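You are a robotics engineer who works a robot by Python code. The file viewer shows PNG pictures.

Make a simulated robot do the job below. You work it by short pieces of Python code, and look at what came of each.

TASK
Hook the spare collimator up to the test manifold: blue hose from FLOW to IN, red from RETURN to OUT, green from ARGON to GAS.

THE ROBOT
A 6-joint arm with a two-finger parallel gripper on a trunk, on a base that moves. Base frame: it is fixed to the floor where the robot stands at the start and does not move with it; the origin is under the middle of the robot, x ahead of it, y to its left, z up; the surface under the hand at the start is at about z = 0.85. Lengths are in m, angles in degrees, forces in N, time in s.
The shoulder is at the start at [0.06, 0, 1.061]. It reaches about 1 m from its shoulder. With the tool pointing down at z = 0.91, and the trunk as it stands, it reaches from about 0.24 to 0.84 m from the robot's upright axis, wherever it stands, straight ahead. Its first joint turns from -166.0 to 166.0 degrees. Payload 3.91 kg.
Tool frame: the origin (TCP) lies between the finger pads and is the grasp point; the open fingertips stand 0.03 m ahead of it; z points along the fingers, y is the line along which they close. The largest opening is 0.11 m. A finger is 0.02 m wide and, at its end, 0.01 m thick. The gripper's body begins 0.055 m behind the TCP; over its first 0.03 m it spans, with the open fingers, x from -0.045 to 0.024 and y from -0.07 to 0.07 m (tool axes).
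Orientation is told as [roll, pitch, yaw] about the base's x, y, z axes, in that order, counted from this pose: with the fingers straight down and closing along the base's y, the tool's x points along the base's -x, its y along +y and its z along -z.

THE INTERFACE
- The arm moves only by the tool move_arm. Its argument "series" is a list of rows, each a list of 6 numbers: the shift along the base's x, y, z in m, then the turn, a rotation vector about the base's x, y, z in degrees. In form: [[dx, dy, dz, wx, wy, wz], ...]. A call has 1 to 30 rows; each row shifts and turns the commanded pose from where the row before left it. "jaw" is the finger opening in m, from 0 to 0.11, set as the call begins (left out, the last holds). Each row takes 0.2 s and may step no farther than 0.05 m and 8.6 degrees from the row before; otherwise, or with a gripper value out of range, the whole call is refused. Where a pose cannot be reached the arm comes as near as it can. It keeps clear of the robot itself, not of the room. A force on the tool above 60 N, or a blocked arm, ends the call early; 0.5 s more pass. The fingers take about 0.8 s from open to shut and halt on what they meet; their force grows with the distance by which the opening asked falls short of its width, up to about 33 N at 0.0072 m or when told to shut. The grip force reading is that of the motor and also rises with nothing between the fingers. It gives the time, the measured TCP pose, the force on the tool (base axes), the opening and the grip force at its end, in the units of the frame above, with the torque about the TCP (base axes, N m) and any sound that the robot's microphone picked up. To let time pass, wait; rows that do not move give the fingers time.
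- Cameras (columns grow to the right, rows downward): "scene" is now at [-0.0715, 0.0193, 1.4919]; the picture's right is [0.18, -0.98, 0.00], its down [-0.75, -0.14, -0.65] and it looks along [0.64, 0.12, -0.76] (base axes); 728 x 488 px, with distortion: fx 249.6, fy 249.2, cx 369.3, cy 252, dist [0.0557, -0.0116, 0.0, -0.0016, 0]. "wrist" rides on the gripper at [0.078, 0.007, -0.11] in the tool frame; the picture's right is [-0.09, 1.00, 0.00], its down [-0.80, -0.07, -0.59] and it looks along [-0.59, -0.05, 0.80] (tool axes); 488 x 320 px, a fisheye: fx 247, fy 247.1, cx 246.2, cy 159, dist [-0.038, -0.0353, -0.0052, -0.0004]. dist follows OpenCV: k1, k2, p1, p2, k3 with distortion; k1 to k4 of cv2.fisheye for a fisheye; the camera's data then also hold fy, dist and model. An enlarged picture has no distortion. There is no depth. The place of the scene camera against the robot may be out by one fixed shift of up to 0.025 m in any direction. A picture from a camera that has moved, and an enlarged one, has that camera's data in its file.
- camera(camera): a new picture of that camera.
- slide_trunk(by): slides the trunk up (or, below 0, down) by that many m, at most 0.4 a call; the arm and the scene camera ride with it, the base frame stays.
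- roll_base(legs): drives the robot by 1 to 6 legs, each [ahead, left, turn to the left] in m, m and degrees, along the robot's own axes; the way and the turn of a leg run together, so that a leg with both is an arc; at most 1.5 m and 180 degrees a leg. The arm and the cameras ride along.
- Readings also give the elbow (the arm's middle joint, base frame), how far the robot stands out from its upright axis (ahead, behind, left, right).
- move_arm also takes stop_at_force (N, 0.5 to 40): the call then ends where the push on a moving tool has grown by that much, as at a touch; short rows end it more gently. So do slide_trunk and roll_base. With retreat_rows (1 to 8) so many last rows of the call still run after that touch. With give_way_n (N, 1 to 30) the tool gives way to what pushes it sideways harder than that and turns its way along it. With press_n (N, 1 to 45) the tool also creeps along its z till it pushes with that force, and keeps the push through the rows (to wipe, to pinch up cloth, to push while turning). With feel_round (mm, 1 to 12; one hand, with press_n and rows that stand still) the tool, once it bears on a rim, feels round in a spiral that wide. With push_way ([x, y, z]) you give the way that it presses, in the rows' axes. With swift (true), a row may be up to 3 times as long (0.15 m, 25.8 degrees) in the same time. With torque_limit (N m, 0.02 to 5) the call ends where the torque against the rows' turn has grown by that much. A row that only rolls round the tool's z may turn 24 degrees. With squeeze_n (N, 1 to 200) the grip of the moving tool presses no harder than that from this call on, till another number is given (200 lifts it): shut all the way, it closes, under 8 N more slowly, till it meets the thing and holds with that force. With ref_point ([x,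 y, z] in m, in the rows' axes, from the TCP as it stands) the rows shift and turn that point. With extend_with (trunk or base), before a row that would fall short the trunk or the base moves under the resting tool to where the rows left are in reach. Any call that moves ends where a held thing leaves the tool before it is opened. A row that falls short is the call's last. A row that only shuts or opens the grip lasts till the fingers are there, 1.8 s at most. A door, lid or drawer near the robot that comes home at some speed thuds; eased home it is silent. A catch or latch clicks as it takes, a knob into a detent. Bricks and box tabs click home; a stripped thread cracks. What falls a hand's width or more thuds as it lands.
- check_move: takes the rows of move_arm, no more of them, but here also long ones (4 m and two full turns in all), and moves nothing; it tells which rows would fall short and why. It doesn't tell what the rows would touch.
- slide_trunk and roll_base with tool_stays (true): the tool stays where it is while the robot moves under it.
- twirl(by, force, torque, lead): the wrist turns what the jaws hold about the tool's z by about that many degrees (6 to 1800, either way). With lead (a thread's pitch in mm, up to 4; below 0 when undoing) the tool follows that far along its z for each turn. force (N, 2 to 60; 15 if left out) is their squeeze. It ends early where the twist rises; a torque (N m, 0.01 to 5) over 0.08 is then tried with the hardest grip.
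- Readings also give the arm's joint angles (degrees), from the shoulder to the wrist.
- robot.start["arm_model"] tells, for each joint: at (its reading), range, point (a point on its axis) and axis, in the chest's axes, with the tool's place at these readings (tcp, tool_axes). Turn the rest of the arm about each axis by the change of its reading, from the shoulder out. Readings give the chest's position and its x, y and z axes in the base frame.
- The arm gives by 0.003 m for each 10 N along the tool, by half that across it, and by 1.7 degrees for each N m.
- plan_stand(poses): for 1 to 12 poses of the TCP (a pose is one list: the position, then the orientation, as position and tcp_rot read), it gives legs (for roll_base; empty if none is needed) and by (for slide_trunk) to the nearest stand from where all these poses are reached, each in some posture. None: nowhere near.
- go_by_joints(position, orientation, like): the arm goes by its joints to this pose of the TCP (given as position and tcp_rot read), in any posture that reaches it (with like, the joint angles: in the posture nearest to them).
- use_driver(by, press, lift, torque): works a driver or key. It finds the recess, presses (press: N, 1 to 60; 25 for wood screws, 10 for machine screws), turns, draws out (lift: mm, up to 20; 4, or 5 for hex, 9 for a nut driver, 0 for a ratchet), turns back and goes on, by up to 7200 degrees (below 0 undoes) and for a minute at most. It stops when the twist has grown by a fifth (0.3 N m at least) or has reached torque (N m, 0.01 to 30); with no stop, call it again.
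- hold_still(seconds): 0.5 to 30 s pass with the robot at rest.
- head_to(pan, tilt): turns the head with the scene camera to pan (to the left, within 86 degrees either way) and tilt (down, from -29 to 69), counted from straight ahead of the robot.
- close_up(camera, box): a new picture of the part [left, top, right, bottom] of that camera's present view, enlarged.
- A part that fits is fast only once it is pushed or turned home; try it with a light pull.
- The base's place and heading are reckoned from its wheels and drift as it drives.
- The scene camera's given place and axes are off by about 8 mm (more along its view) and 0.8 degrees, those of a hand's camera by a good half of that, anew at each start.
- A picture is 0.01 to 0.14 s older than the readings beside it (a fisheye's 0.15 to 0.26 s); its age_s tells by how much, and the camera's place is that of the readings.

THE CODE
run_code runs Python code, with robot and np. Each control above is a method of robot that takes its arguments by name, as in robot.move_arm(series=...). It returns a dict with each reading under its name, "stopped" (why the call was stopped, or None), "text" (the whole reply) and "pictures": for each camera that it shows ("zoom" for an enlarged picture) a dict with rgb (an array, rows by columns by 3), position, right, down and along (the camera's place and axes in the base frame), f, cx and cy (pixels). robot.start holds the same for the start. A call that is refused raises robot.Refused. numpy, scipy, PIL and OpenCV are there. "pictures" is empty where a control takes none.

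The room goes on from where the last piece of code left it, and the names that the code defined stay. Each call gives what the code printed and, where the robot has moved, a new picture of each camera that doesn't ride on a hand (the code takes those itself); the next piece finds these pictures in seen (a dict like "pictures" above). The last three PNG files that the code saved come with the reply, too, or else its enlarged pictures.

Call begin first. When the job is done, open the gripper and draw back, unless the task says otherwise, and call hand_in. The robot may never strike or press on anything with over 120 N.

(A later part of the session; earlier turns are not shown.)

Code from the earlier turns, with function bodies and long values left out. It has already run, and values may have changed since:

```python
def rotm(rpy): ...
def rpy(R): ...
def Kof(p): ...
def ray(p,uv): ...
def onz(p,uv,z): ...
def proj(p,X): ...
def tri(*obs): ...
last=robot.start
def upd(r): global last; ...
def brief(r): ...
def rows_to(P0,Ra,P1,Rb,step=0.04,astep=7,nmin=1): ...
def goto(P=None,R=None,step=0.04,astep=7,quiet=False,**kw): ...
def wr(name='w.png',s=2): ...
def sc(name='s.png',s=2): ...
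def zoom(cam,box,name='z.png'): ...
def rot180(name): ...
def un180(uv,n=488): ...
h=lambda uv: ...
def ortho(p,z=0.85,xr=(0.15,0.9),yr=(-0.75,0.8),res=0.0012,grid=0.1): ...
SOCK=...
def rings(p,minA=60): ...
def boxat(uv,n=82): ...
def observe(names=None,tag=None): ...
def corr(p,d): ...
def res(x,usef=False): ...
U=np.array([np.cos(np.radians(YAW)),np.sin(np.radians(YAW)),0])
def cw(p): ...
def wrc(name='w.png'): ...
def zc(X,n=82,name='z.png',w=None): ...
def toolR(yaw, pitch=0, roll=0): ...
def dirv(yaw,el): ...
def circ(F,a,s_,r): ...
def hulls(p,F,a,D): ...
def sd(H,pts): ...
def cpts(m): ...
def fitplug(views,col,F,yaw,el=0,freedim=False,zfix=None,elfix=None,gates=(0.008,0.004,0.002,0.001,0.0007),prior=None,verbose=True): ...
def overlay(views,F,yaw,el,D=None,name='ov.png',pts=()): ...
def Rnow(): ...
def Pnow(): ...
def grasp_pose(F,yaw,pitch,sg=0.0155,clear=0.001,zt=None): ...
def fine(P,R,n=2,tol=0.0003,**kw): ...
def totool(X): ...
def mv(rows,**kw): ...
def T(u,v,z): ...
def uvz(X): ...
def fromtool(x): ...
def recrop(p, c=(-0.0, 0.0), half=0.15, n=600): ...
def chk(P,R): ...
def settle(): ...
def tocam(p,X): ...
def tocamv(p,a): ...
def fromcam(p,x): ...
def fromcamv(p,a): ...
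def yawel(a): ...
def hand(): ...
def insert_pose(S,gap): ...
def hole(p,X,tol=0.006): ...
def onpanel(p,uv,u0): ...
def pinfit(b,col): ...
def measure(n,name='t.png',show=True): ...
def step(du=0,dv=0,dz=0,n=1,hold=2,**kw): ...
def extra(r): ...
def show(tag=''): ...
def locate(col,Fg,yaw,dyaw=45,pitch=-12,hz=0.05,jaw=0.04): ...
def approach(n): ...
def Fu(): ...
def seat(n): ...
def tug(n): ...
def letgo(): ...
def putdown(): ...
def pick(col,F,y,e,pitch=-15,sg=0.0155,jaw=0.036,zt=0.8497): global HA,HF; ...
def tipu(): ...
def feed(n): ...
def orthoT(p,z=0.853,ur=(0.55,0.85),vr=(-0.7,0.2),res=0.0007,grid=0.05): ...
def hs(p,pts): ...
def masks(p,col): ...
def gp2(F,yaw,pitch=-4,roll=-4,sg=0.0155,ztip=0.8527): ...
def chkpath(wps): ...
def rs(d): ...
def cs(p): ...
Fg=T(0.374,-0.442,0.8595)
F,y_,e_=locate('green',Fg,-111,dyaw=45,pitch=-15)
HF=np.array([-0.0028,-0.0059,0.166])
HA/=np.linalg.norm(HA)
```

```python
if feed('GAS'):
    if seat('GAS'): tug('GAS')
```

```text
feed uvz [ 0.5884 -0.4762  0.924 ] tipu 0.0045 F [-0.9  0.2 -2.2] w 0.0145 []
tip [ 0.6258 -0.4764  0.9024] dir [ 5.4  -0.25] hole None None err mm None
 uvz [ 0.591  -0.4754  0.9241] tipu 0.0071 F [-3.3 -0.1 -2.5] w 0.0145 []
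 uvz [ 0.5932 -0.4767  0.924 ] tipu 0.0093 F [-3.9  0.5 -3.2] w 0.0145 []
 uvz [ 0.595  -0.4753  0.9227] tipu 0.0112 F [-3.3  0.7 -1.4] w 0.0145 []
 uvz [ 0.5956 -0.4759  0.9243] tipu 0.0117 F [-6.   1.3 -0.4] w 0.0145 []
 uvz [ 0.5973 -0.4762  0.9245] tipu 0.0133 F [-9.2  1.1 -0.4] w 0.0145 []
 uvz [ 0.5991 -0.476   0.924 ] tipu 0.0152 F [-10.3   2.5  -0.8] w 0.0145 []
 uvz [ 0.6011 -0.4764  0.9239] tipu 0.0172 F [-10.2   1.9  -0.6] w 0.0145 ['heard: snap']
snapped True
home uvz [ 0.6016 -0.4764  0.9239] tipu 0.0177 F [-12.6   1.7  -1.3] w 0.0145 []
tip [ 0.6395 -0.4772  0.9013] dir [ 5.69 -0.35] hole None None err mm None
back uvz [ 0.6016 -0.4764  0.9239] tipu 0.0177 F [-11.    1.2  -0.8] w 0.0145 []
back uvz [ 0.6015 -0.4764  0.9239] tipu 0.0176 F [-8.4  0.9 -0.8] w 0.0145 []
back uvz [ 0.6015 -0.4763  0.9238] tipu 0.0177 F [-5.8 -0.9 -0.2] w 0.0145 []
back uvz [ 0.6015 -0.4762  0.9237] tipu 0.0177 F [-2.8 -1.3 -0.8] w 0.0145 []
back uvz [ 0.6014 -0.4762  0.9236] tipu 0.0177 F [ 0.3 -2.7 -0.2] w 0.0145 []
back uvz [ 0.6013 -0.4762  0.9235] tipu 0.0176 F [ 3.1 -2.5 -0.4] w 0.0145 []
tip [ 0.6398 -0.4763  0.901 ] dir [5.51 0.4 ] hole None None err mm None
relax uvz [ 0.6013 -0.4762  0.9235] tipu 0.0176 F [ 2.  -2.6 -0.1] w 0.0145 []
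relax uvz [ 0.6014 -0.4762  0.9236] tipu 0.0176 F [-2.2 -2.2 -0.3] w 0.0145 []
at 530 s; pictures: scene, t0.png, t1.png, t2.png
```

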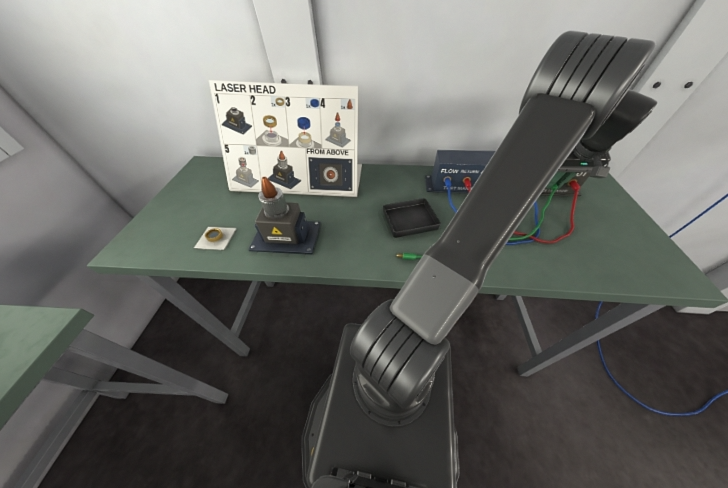

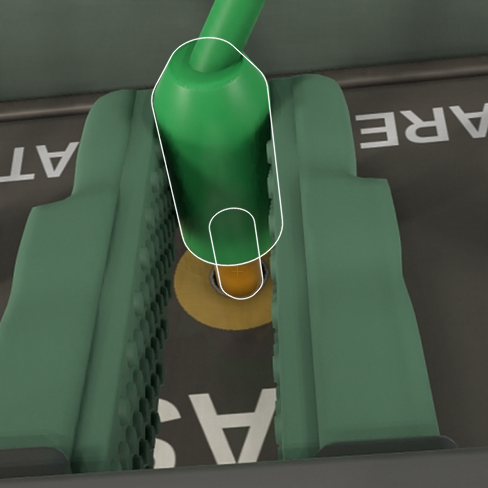

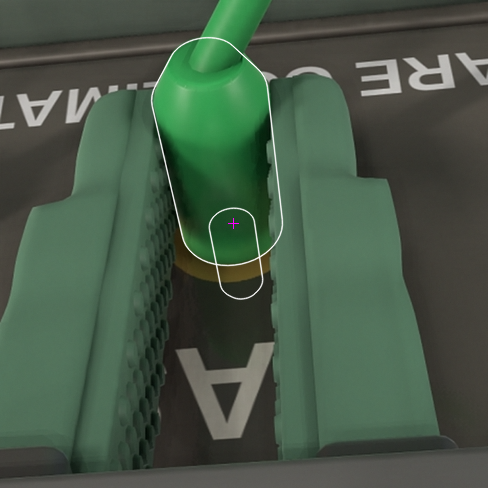

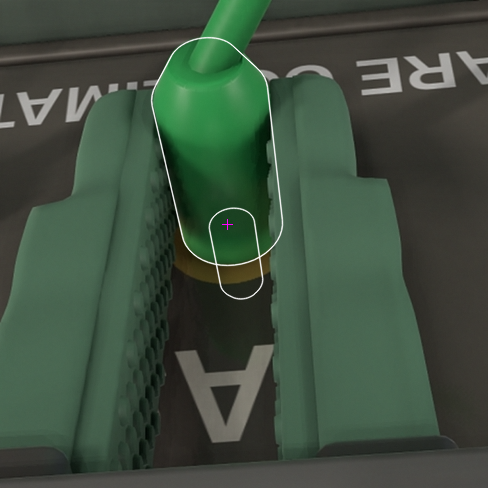

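```python
letgo()
goto(T(0.42,-0.30,1.06),toolR(20,0))
goto([0.35,-0.10,1.04],toolR(55,0),jaw=0.08);settle()
w=wrc();ortho(w,z=0.858,xr=(0.2,0.6),yr=(-0.40,0.15),res=0.0006,grid=0.05).save('o.png')
```

```text
open uvz [ 0.6032 -0.4742  0.9244] tipu 0.0195 F [-0.9 -0.6  0. ] w 0.0365 []
t 535.4 pos [0.4458, -0.2589, 1.0583] rot [0.0, 0.0, 19.9] F [-0.4, -0.2, -0.6] T [0.04, -0.03, -0.02] w 0.0365 gf 0.0 stop None
   joint angles: [25.6, 22.0, 0.0, 78.8, -0.1, 79.2, -45.4]
   joints allow a turn about the tool's z of: [210.0, -120.0]
t 537.7 pos [0.3509, -0.0987, 1.0405] rot [0.0, 0.0, 55.2] F [-0.6, -0.6, 0.5] T [0.02, 0.0, -0.01] w 0.0805 gf 0.0 stop None
   joint angles: [6.3, 2.5, 0.0, 103.8, -0.2, 73.7, -61.5]
   joints allow a turn about the tool's z of: [230.0, -110.0]
at 538 s; pictures: scene, w.png, o.png
```

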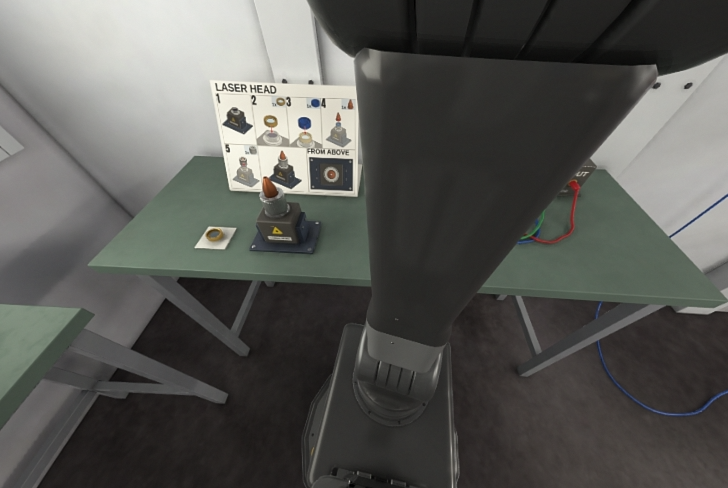

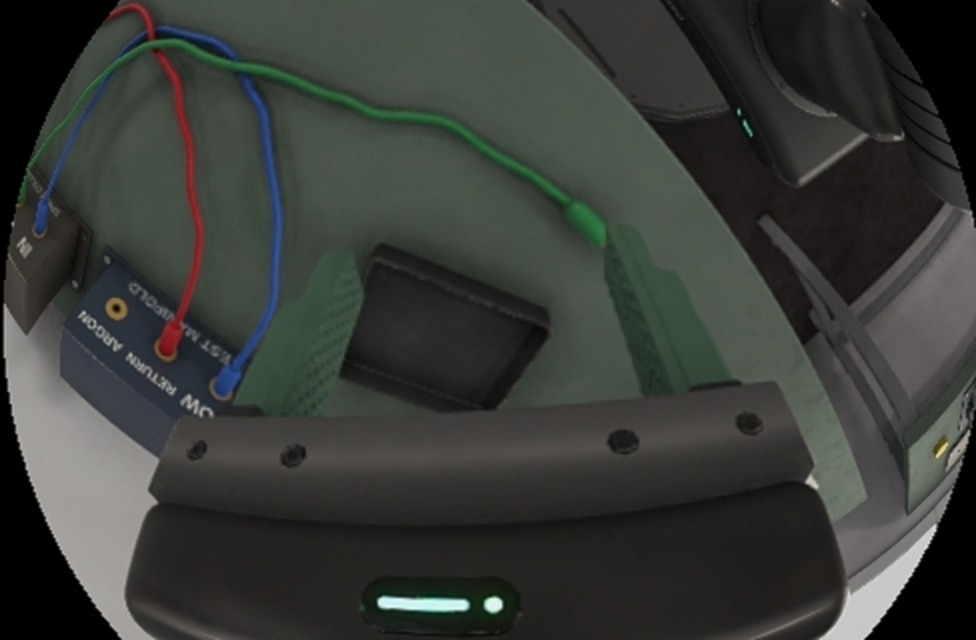

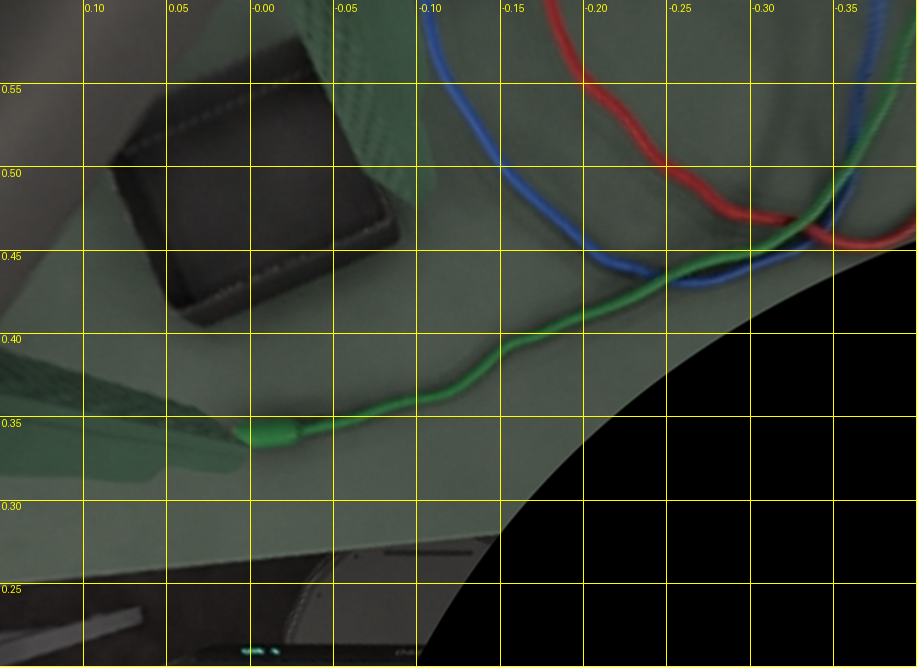

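```python
GS=92
F,y_,e_=locate('green',[0.338,0.007],93,dyaw=-45,pitch=-15)
assert abs(F[2]-0.8595)<0.005 and abs(e_)<4
F[2]=0.8595
pick('green',F,y_,0.0)
```

```text
F [0.3375 0.006  0.8603] yaw 94.9 el 0.3 rms 0.14 [(391, 127), (411, 97)] 
t 542.2 pos [0.339, -0.0156, 0.9314] rot [-0.2, -15.1, 92.9] F [0.4, 0.4, -0.8] T [0.0, -0.02, -0.02] w 0.0399 gf 0.0 stop None
   mean force: [-0.05, -0.32, 0.27]
   joint angles: [1.2, 10.5, 0.0, 114.9, 18.1, 56.9, -104.4]
F [0.3369 0.0062 0.8595] yaw 94.8 el -0.0 rms 0.10 [(385, 82)] 
t 546.2 pos [0.3384, -0.015, 0.8828] rot [0.2, -14.8, 95.1] F [-0.5, 0.8, 0.3] T [0.01, 0.0, 0.01] w 0.0362 gf 0.0 stop stopped in row 5: the force on the tool changed by as much as was asked; the commanded pose now lies on the row's line, as far along as the tool got
   joint angles: [1.2, 18.0, 0.0, 117.6, 19.9, 48.1, -110.2]
   joints allow a turn about the tool's z of: [280.0, -60.0]
   stopped in row 5: the force on the tool changed by as much as was asked; the commanded pose now lies on the row's line, as far along as the tool got
F [0.3367 0.0069 0.8591] yaw 94.8 el 0.7 rms 0.15 [(405, 76)] 
before [-0.0033 -0.0063  0.167 ] [0.0888 0.6279 0.7731] (array([-0.0162, -0.0002,  0.0277]), array([-0.9697, -0.0056,  0.2443]))
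0.0145 32.7 [0.0, -0.3, 1.1]
t 550.0 pos [0.3377, -0.016, 0.9127] rot [0.2, -14.8, 95.1] F [-0.3, -0.8, 0.0] T [0.02, 0.01, 0.0] w 0.0144 gf 32.4 stop None
   mean force: [-0.09, -0.17, 0.05]
   joint angles: [1.1, 13.4, 0.0, 115.9, 18.3, 54.1, -107.4]
   joints allow a turn about the tool's z of: [280.0, -60.0]
F [0.3378 0.0074 0.8876] yaw 95.7 el 0.3 rms 0.20 [(287, 76)] 
after [-0.0028 -0.007   0.1681] [0.1033 0.6224 0.7759]
(array([-0.0158,  0.0004,  0.0281]), array([-0.9697,  0.003 ,  0.2443]))
at 550 s; pictures: scene, ov.png, t.png
```

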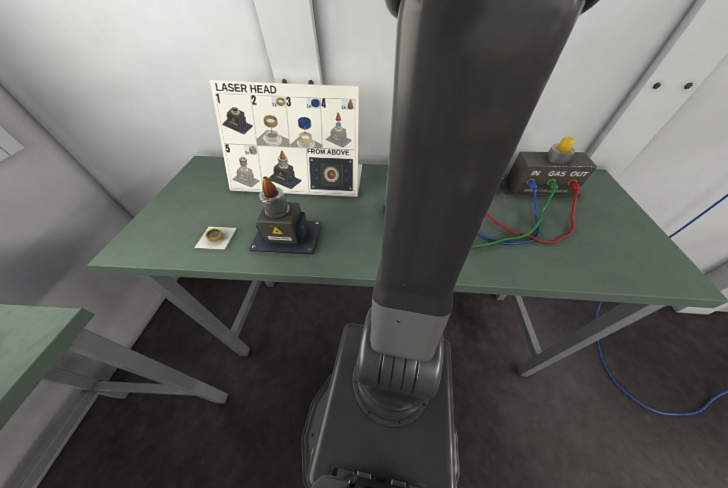

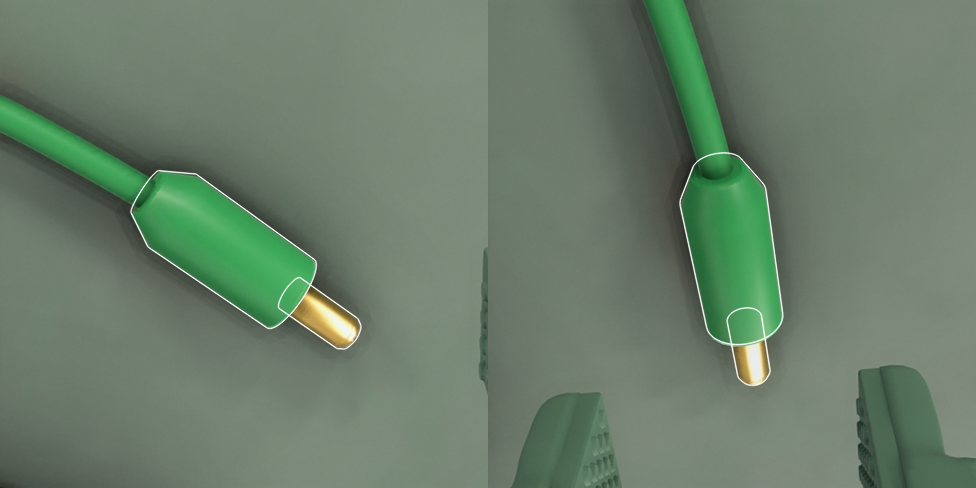

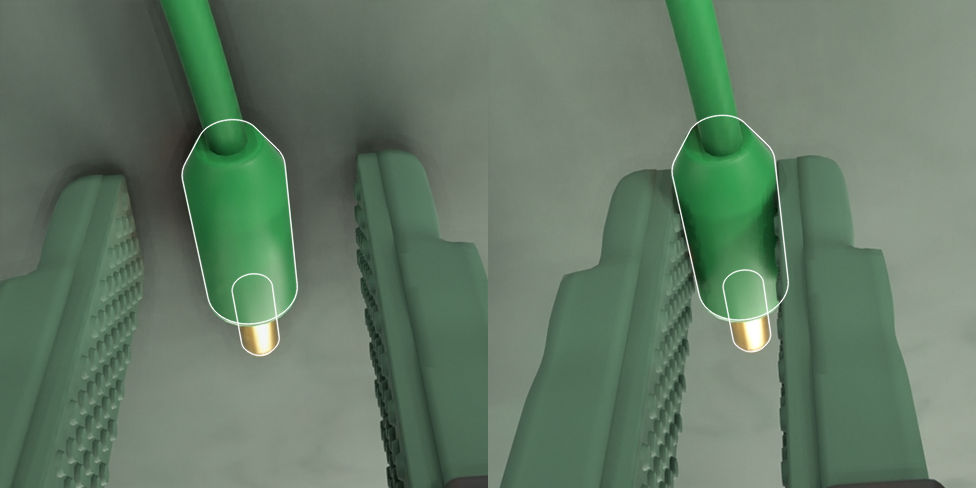

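```python
HF=HF*0.1663/HF[2];HA=np.array([0.097,0.618,0.780]);HA/=np.linalg.norm(HA);print(hand())
goto(T(0.36,-0.11,0.99),toolR(80,-15),step=0.012,astep=4)
goto(T(0.43,-0.215,1.0),toolR(40,-15),step=0.012,astep=4)
goto(T(0.53,-0.283,0.96),toolR(8,-15),step=0.012,astep=4)
tip,S=approach('ARG');w=wrc()
```

```text
(array([-0.0153,  0.0004,  0.0275]), array([-0.9667,  0.0029,  0.2558]))
t 552.4 pos [0.3696, -0.0722, 0.9901] rot [0.1, -14.9, 80.1] F [0.1, -0.1, 0.6] T [0.01, 0.01, 0.0] w 0.0144 gf 33.3 stop None
   joint angles: [11.2, 9.1, 0.0, 104.7, 16.1, 67.6, -97.6]
   joints allow a turn about the tool's z of: [270.0, -70.0]
t 555.6 pos [0.4487, -0.1691, 1.0] rot [-0.2, -15.3, 40.2] F [-0.2, -0.7, -0.7] T [0.0, -0.02, 0.0] w 0.0145 gf 33.0 stop None
   joint angles: [21.3, 18.0, 0.0, 92.8, 14.9, 62.4, -67.6]
   joints allow a turn about the tool's z of: [240.0, -100.0]
t 558.4 pos [0.5584, -0.2278, 0.9584] rot [0.0, -14.8, 7.7] F [0.8, -0.1, -0.3] T [0.0, 0.02, -0.03] w 0.0145 gf 32.6 stop None
   joint angles: [20.6, 32.7, 0.0, 80.1, 8.6, 54.4, -32.5]
   joints allow a turn about the tool's z of: [200.0, -140.0]
t 559.9 pos [0.5846, -0.2316, 0.9255] rot [0.1, -14.8, 5.6] F [0.5, 0.1, 0.5] T [0.01, 0.03, -0.02] w 0.0144 gf 33.1 stop None
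   joint angles: [19.6, 37.8, 0.0, 77.9, 8.1, 51.2, -29.5]
   joints allow a turn about the tool's z of: [200.0, -140.0]
tip [ 0.5961 -0.2897  0.9006] dir [ 5.81 -0.09] hole None None err mm None
Traceback (most recent call last):
  File "code75", line 6, in <module>
    tip,S=approach('ARG');w=wrc()
          ~~~~~~~~^^^^^^^
  File "code37", line 7, in approach
    assert S is not None and np.abs(S-tip)[1:].max()<0.008
           ^^^^^^^^^^^^^^^^^^^^^^^^^^^^^^^^^^^^^^^^^^^^^^^
AssertionError
at 560 s; pictures: scene, t1.png
```

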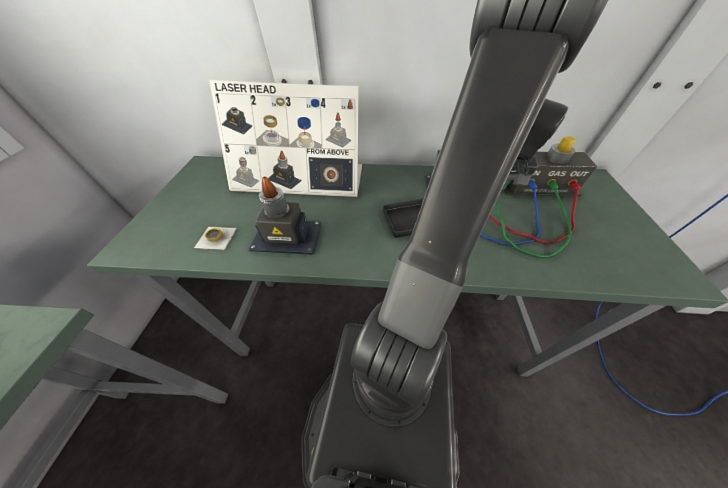

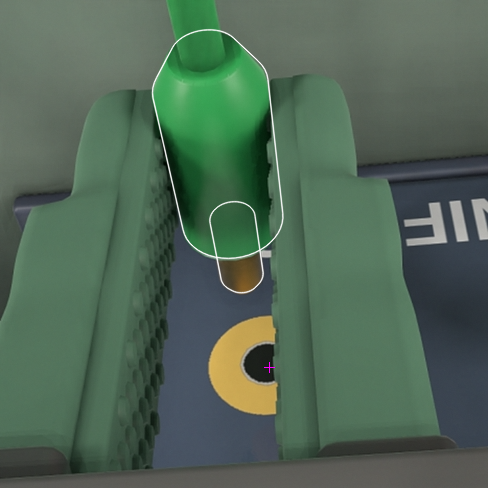

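```python
step(0.013,0.0022,0.0005,n=3);settle()
tip,S=measure('ARG','t1.png')
assert S is not None
step(S[0]-tip[0]-0.006,S[1]-tip[1],S[2]-tip[2],n=2);settle()
tip,S=measure('ARG','t2.png');show();w=wrc()
```

```text
tip [ 0.6088 -0.2874  0.9022] dir [ 5.75 -0.1 ] hole [ 0.6222 -0.2874  0.9018] (np.float64(0.0084), 0.998) err mm [13.42 -0.   -0.34]
tip [ 0.6173 -0.2869  0.9004] dir [ 5.78 -0.13] hole [ 0.6222 -0.2868  0.9016] (np.float64(0.0089), 0.843) err mm [4.84 0.13 1.21]
 uvz [ 0.5788 -0.2869  0.9266] tipu -0.0055 F [-0.2  0.2 -0.1] w 0.0144 []
at 563 s; pictures: scene, t1.png, t2.png, w.png
```

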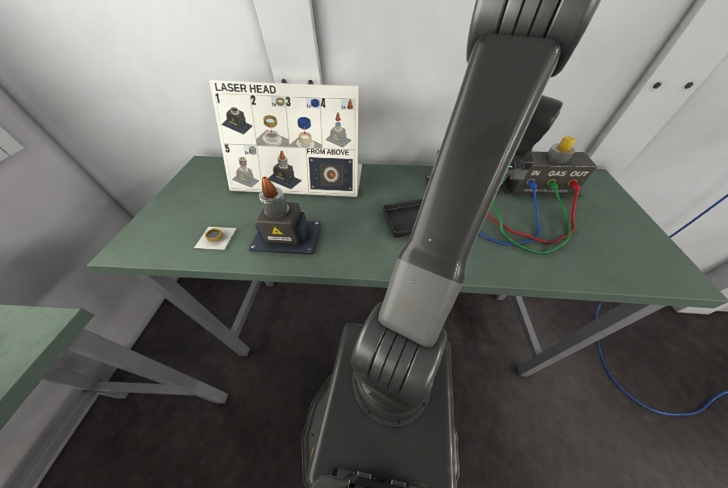

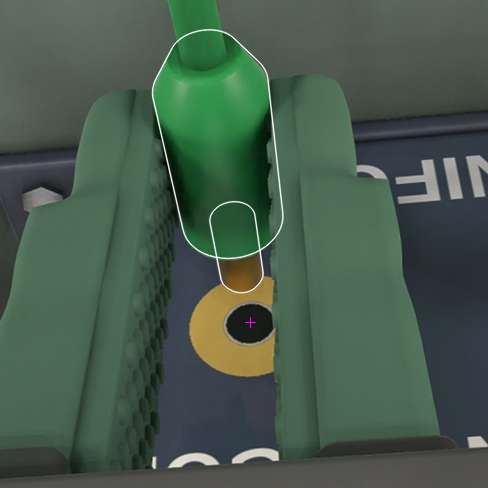

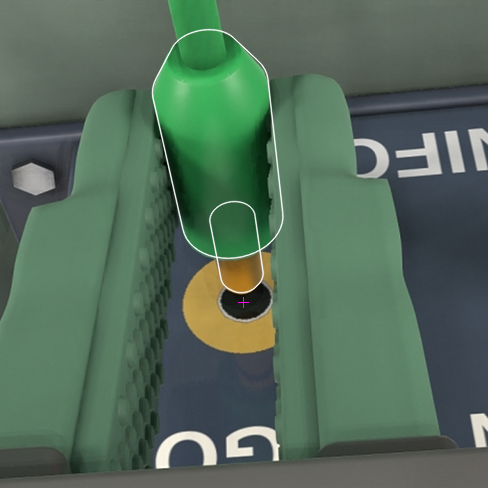

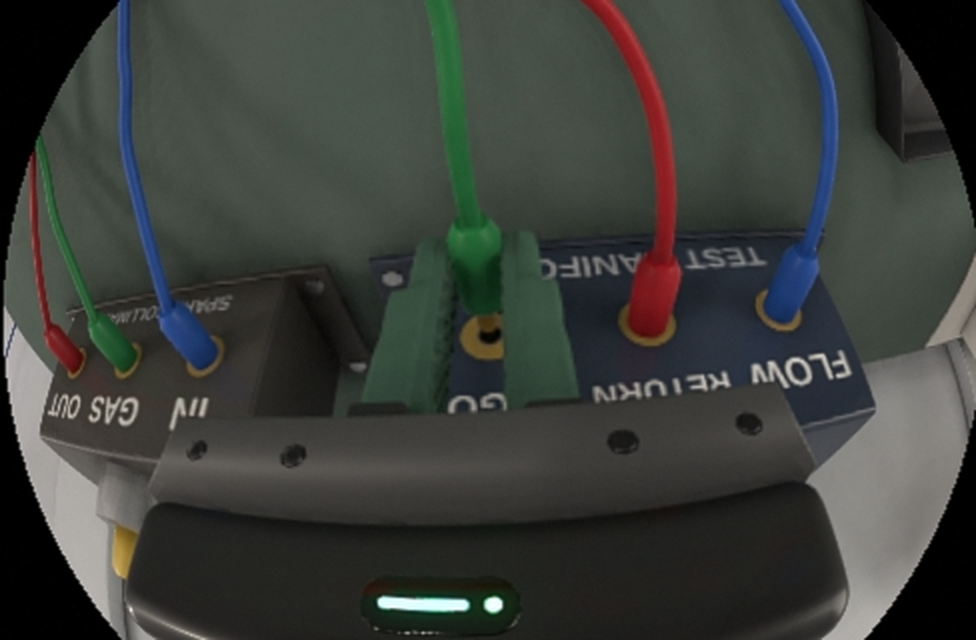

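```python
if feed('ARG'):
    if seat('ARG'): tug('ARG')
```

```text
feed uvz [ 0.5895 -0.286   0.9247] tipu 0.0051 F [-2.8 -1.5 -2.6] w 0.0144 []
tip [ 0.6283 -0.2871  0.9004] dir [ 5.78 -0.42] hole [ 0.6222 -0.287   0.9025] (np.float64(0.0087), 0.022) err mm [-6.1   0.01  2.11]
 uvz [ 0.5923 -0.2863  0.9246] tipu 0.0079 F [-3.1  1.  -0.4] w 0.0144 []
 uvz [ 0.5951 -0.2866  0.9242] tipu 0.0107 F [-3.6  0.8  0.2] w 0.0144 []
 uvz [ 0.5954 -0.2867  0.9253] tipu 0.0109 F [-7.   1.   0.7] w 0.0144 []
 uvz [ 0.5969 -0.2863  0.9255] tipu 0.0124 F [-10.1   0.4   0.3] w 0.0144 []
 uvz [ 0.5996 -0.2861  0.924 ] tipu 0.0150 F [-11.6   0.4  -0.5] w 0.0144 []
 uvz [ 0.6007 -0.287   0.924 ] tipu 0.0161 F [-10.4   0.4  -0.8] w 0.0144 ['heard: snap']
snapped True
home uvz [ 0.6008 -0.287   0.9241] tipu 0.0161 F [-16.2   0.1  -0.8] w 0.0144 []
tip [ 0.6396 -0.2862  0.9004] dir [ 5.83 -0.91] hole None None err mm None
back uvz [ 0.6008 -0.287   0.9241] tipu 0.0161 F [-14.2   0.3  -0.8] w 0.0144 []
back uvz [ 0.6008 -0.287   0.924 ] tipu 0.0162 F [-11.6   0.6  -0.8] w 0.0144 []
back uvz [ 0.6007 -0.2871  0.924 ] tipu 0.0162 F [-9.2  0.7 -0.8] w 0.0144 []
back uvz [ 0.6006 -0.287   0.9238] tipu 0.0161 F [-5.   0.9 -0.7] w 0.0144 []
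back uvz [ 0.6005 -0.2869  0.9237] tipu 0.0162 F [ 0.  -0.6 -0.4] w 0.0144 []
back uvz [ 0.6004 -0.2868  0.9236] tipu 0.0162 F [ 7.1 -1.1 -2.4] w 0.0144 []
tip [ 0.6396 -0.2868  0.9018] dir [5.82 0.13] hole None None err mm None
relax uvz [ 0.6004 -0.2868  0.9236] tipu 0.0161 F [ 4.8 -0.6 -2.6] w 0.0144 []
relax uvz [ 0.6005 -0.2869  0.9237] tipu 0.0161 F [ 1.5 -0.7 -2.9] w 0.0144 []
relax uvz [ 0.6006 -0.2869  0.9238] tipu 0.0162 F [-2.4 -0.5 -3.4] w 0.0144 []
at 582 s; pictures: scene, t0.png, t1.png, t2.png
```

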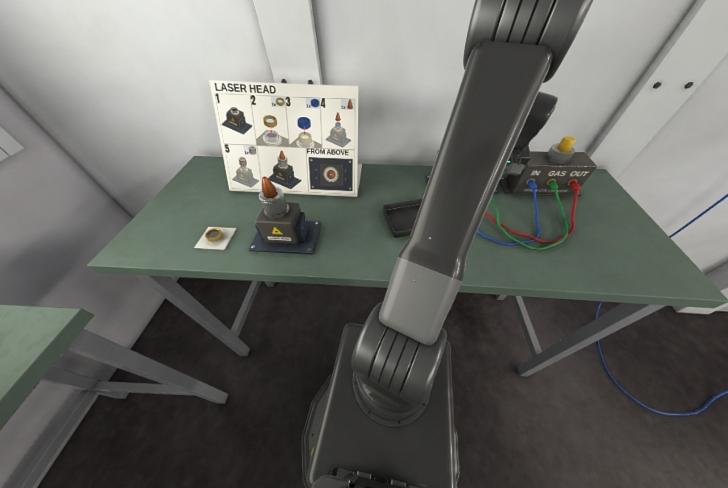

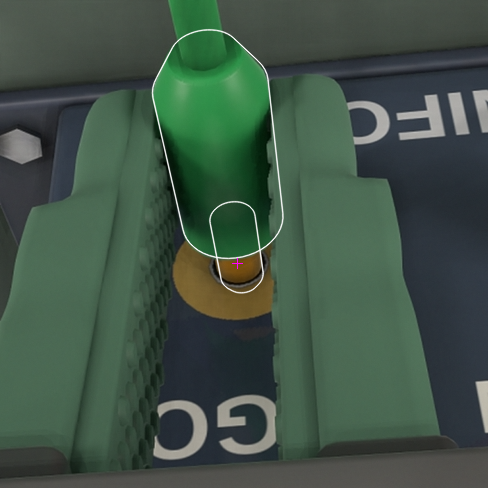

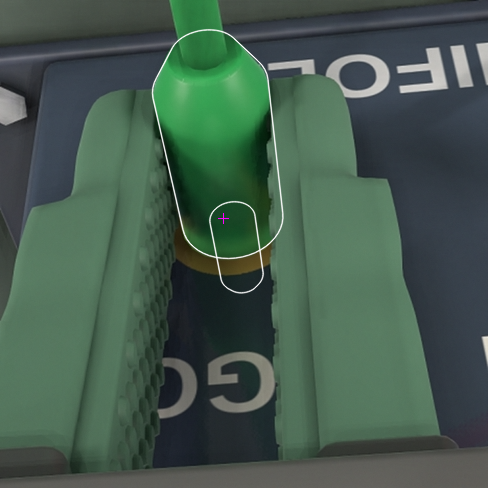

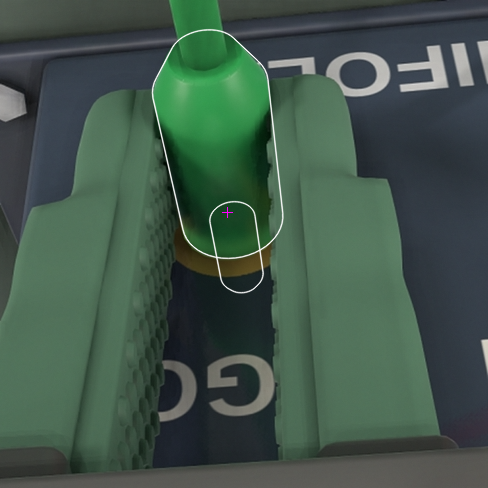

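```python
letgo()
goto(T(0.63,-0.2275,1.08),toolR(6,5),jaw=0.11);settle()
zc(SOCK['RET']-U*0.012,170,'z1.png');rot180('z1.png')
goto(T(0.60,-0.477,1.09),toolR(6,0));settle()
zc(SOCK['GAS']-U*0.012,170,'z2.png');rot180('z2.png')
```

```text
open uvz [ 0.6003 -0.2866  0.9239] tipu 0.0159 F [-0.  -0.5 -0.3] w 0.0355 []
t 587.7 pos [0.6505, -0.1619, 1.0801] rot [-0.1, 4.6, 5.9] F [-0.1, 0.0, 0.0] T [-0.02, 0.01, -0.02] w 0.1096 gf 0.1 stop None
   joint angles: [8.8, 43.5, 0.0, 42.4, -1.3, 98.5, -14.8]
   joints allow a turn about the tool's z of: [180.0, -150.0]
t 590.7 pos [0.6469, -0.4133, 1.089] rot [0.3, 0.3, 6.0] F [-0.3, -0.1, 0.4] T [-0.02, -0.02, 0.01] w 0.1096 gf 0.0 stop None
   joint angles: [29.9, 63.2, 0.0, 3.7, 0.0, 113.3, -35.9]
   joints allow a turn about the tool's z of: [200.0, -130.0]
at 591 s; pictures: scene, z1.png, z2.png
```

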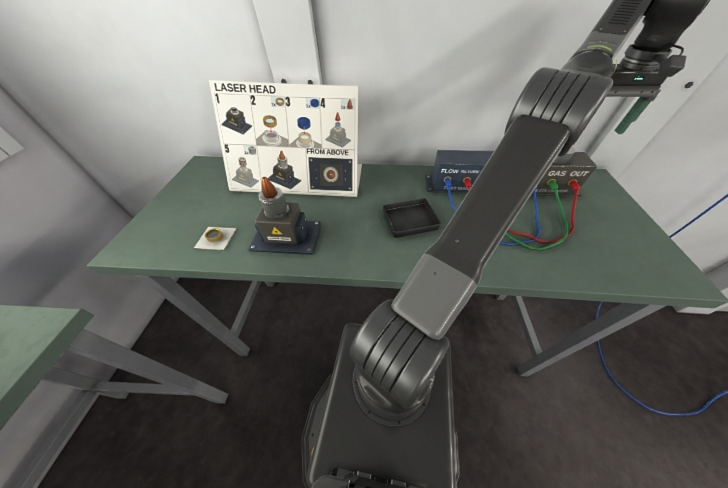

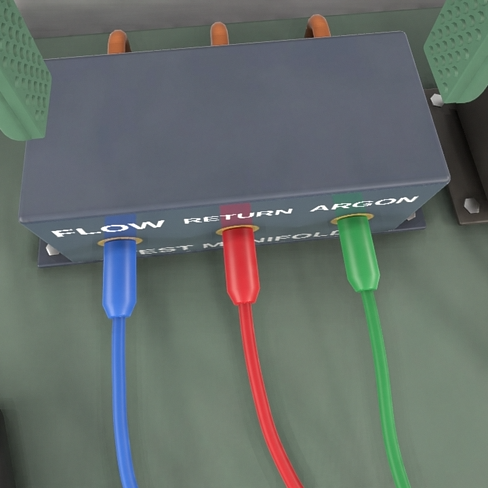

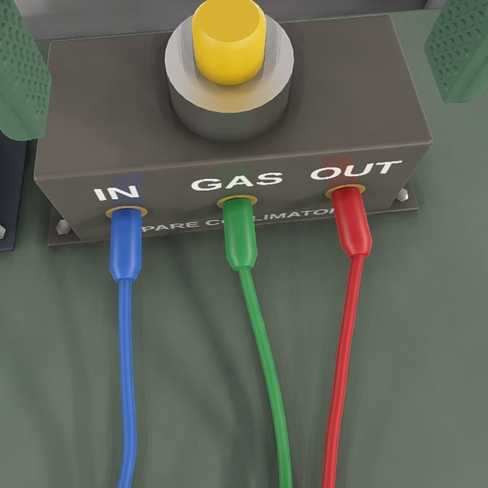

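```python
goto(T(0.42,-0.30,1.18),toolR(6,0))
r=upd(robot.slide_trunk(by=1.0601-last['chest position'][2],tool_stays=True))
settle();w=wrc()
goto([0.40,0.05,1.25],toolR(0,0))
goto([0.30,0.40,1.25],toolR(0,0))
upd(robot.hold_still(seconds=3));brief(last)
s_=sc('s.png')
```

```text
t 593.1 pos [0.4478, -0.2557, 1.1828] rot [-0.1, 0.0, 6.0] F [-0.1, 0.9, -0.5] T [0.0, 0.02, 0.02] w 0.1096 gf 0.1 stop None
   joint angles: [25.4, 19.3, 0.0, 62.5, -0.1, 98.1, -31.4]
   joints allow a turn about the tool's z of: [200.0, -140.0]
t 598.5 pos [0.4015, 0.0487, 1.2499] rot [0.0, 0.2, 0.1] F [0.1, -0.3, 0.6] T [-0.05, 0.04, -0.02] w 0.1096 gf 0.0 stop None
   joint angles: [-19.1, 3.6, 0.0, 84.5, 0.0, 92.0, 18.9]
   joints allow a turn about the tool's z of: [150.0, -190.0]
t 601.5 pos [0.2983, 0.4008, 1.2495] rot [-0.3, -0.5, 0.2] F [0.1, 0.2, 0.4] T [-0.04, 0.01, -0.03] w 0.1096 gf 0.0 stop None
   joint angles: [-67.4, 19.8, 0.0, 66.8, -0.6, 93.5, 67.3]
   joints allow a turn about the tool's z of: [100.0, -240.0]
t 604.5 pos [0.2983, 0.4009, 1.2494] rot [-0.3, -0.5, 0.2] F [-0.1, 0.4, 0.4] T [0.02, -0.04, 0.02] w 0.1096 gf 0.1 stop None
   mean force: [0.04, -0.06, 0.12]
   joint angles: [-67.4, 19.8, 0.0, 66.8, -0.6, 93.5, 67.3]
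at 605 s; pictures: scene, w.png, s.png
```

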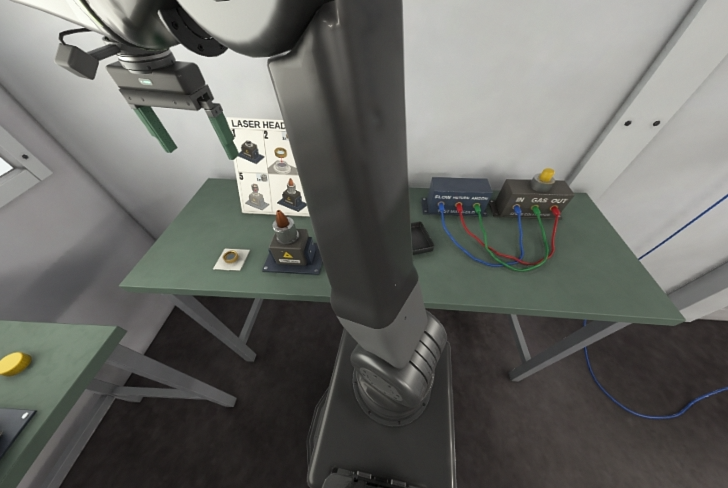

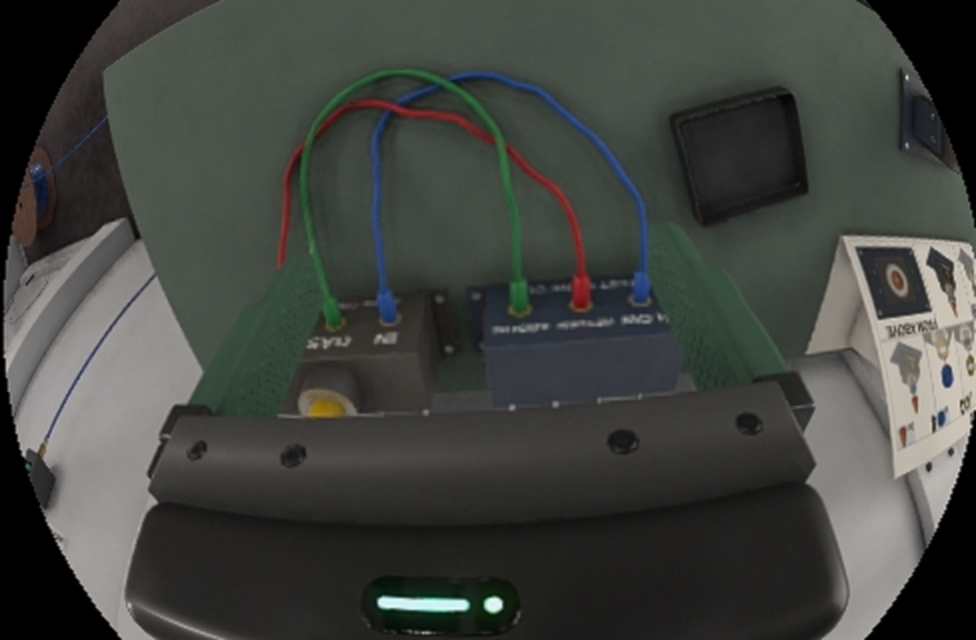

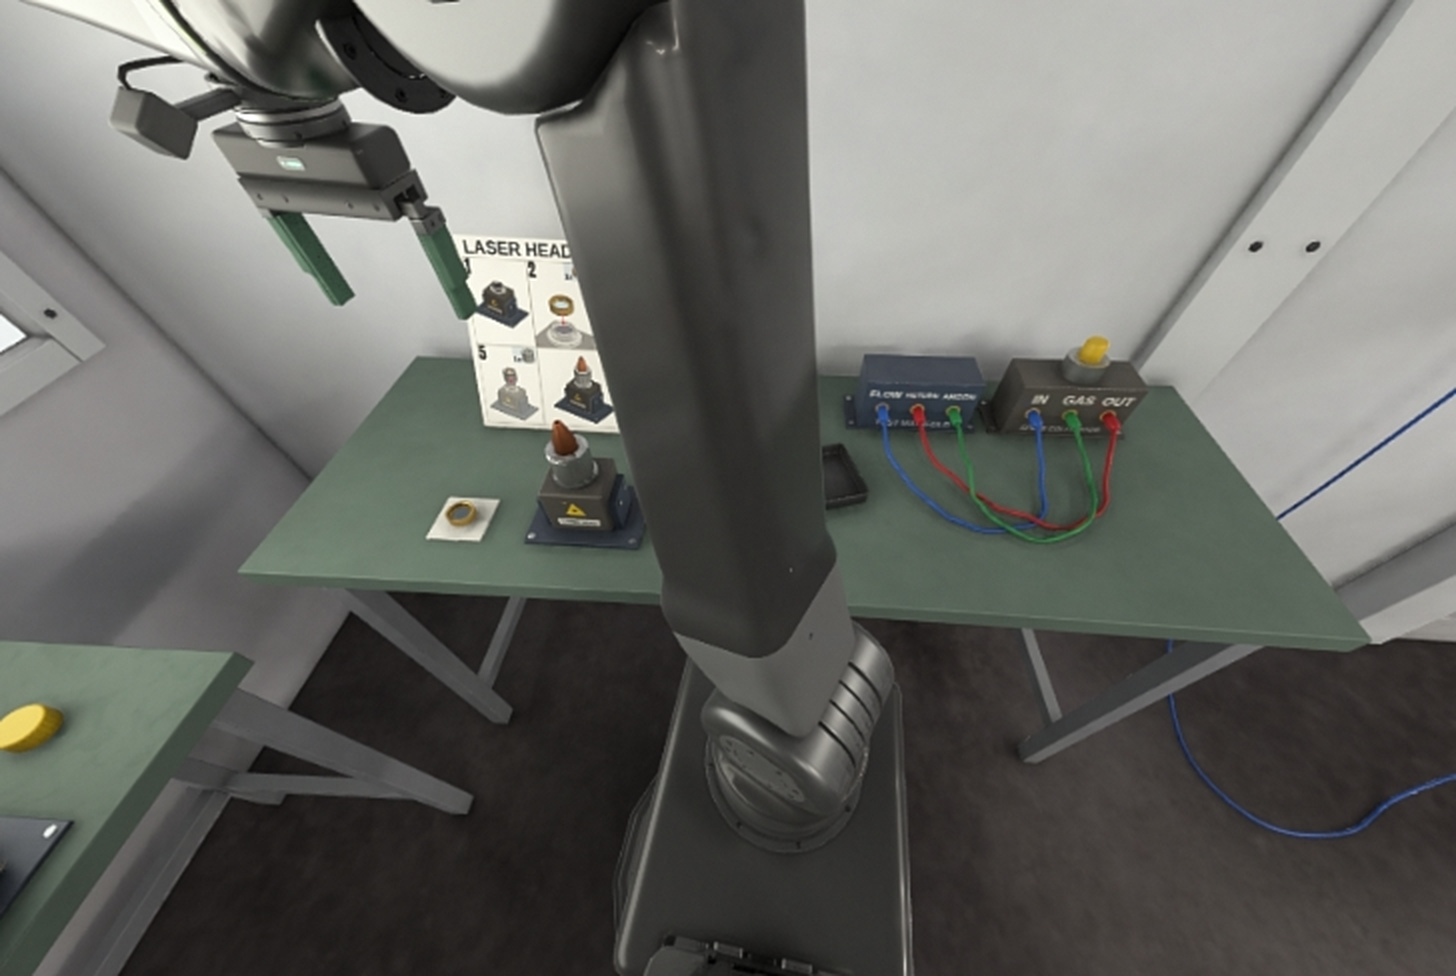

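Request:
hand_in()

```text
Handed in.
```

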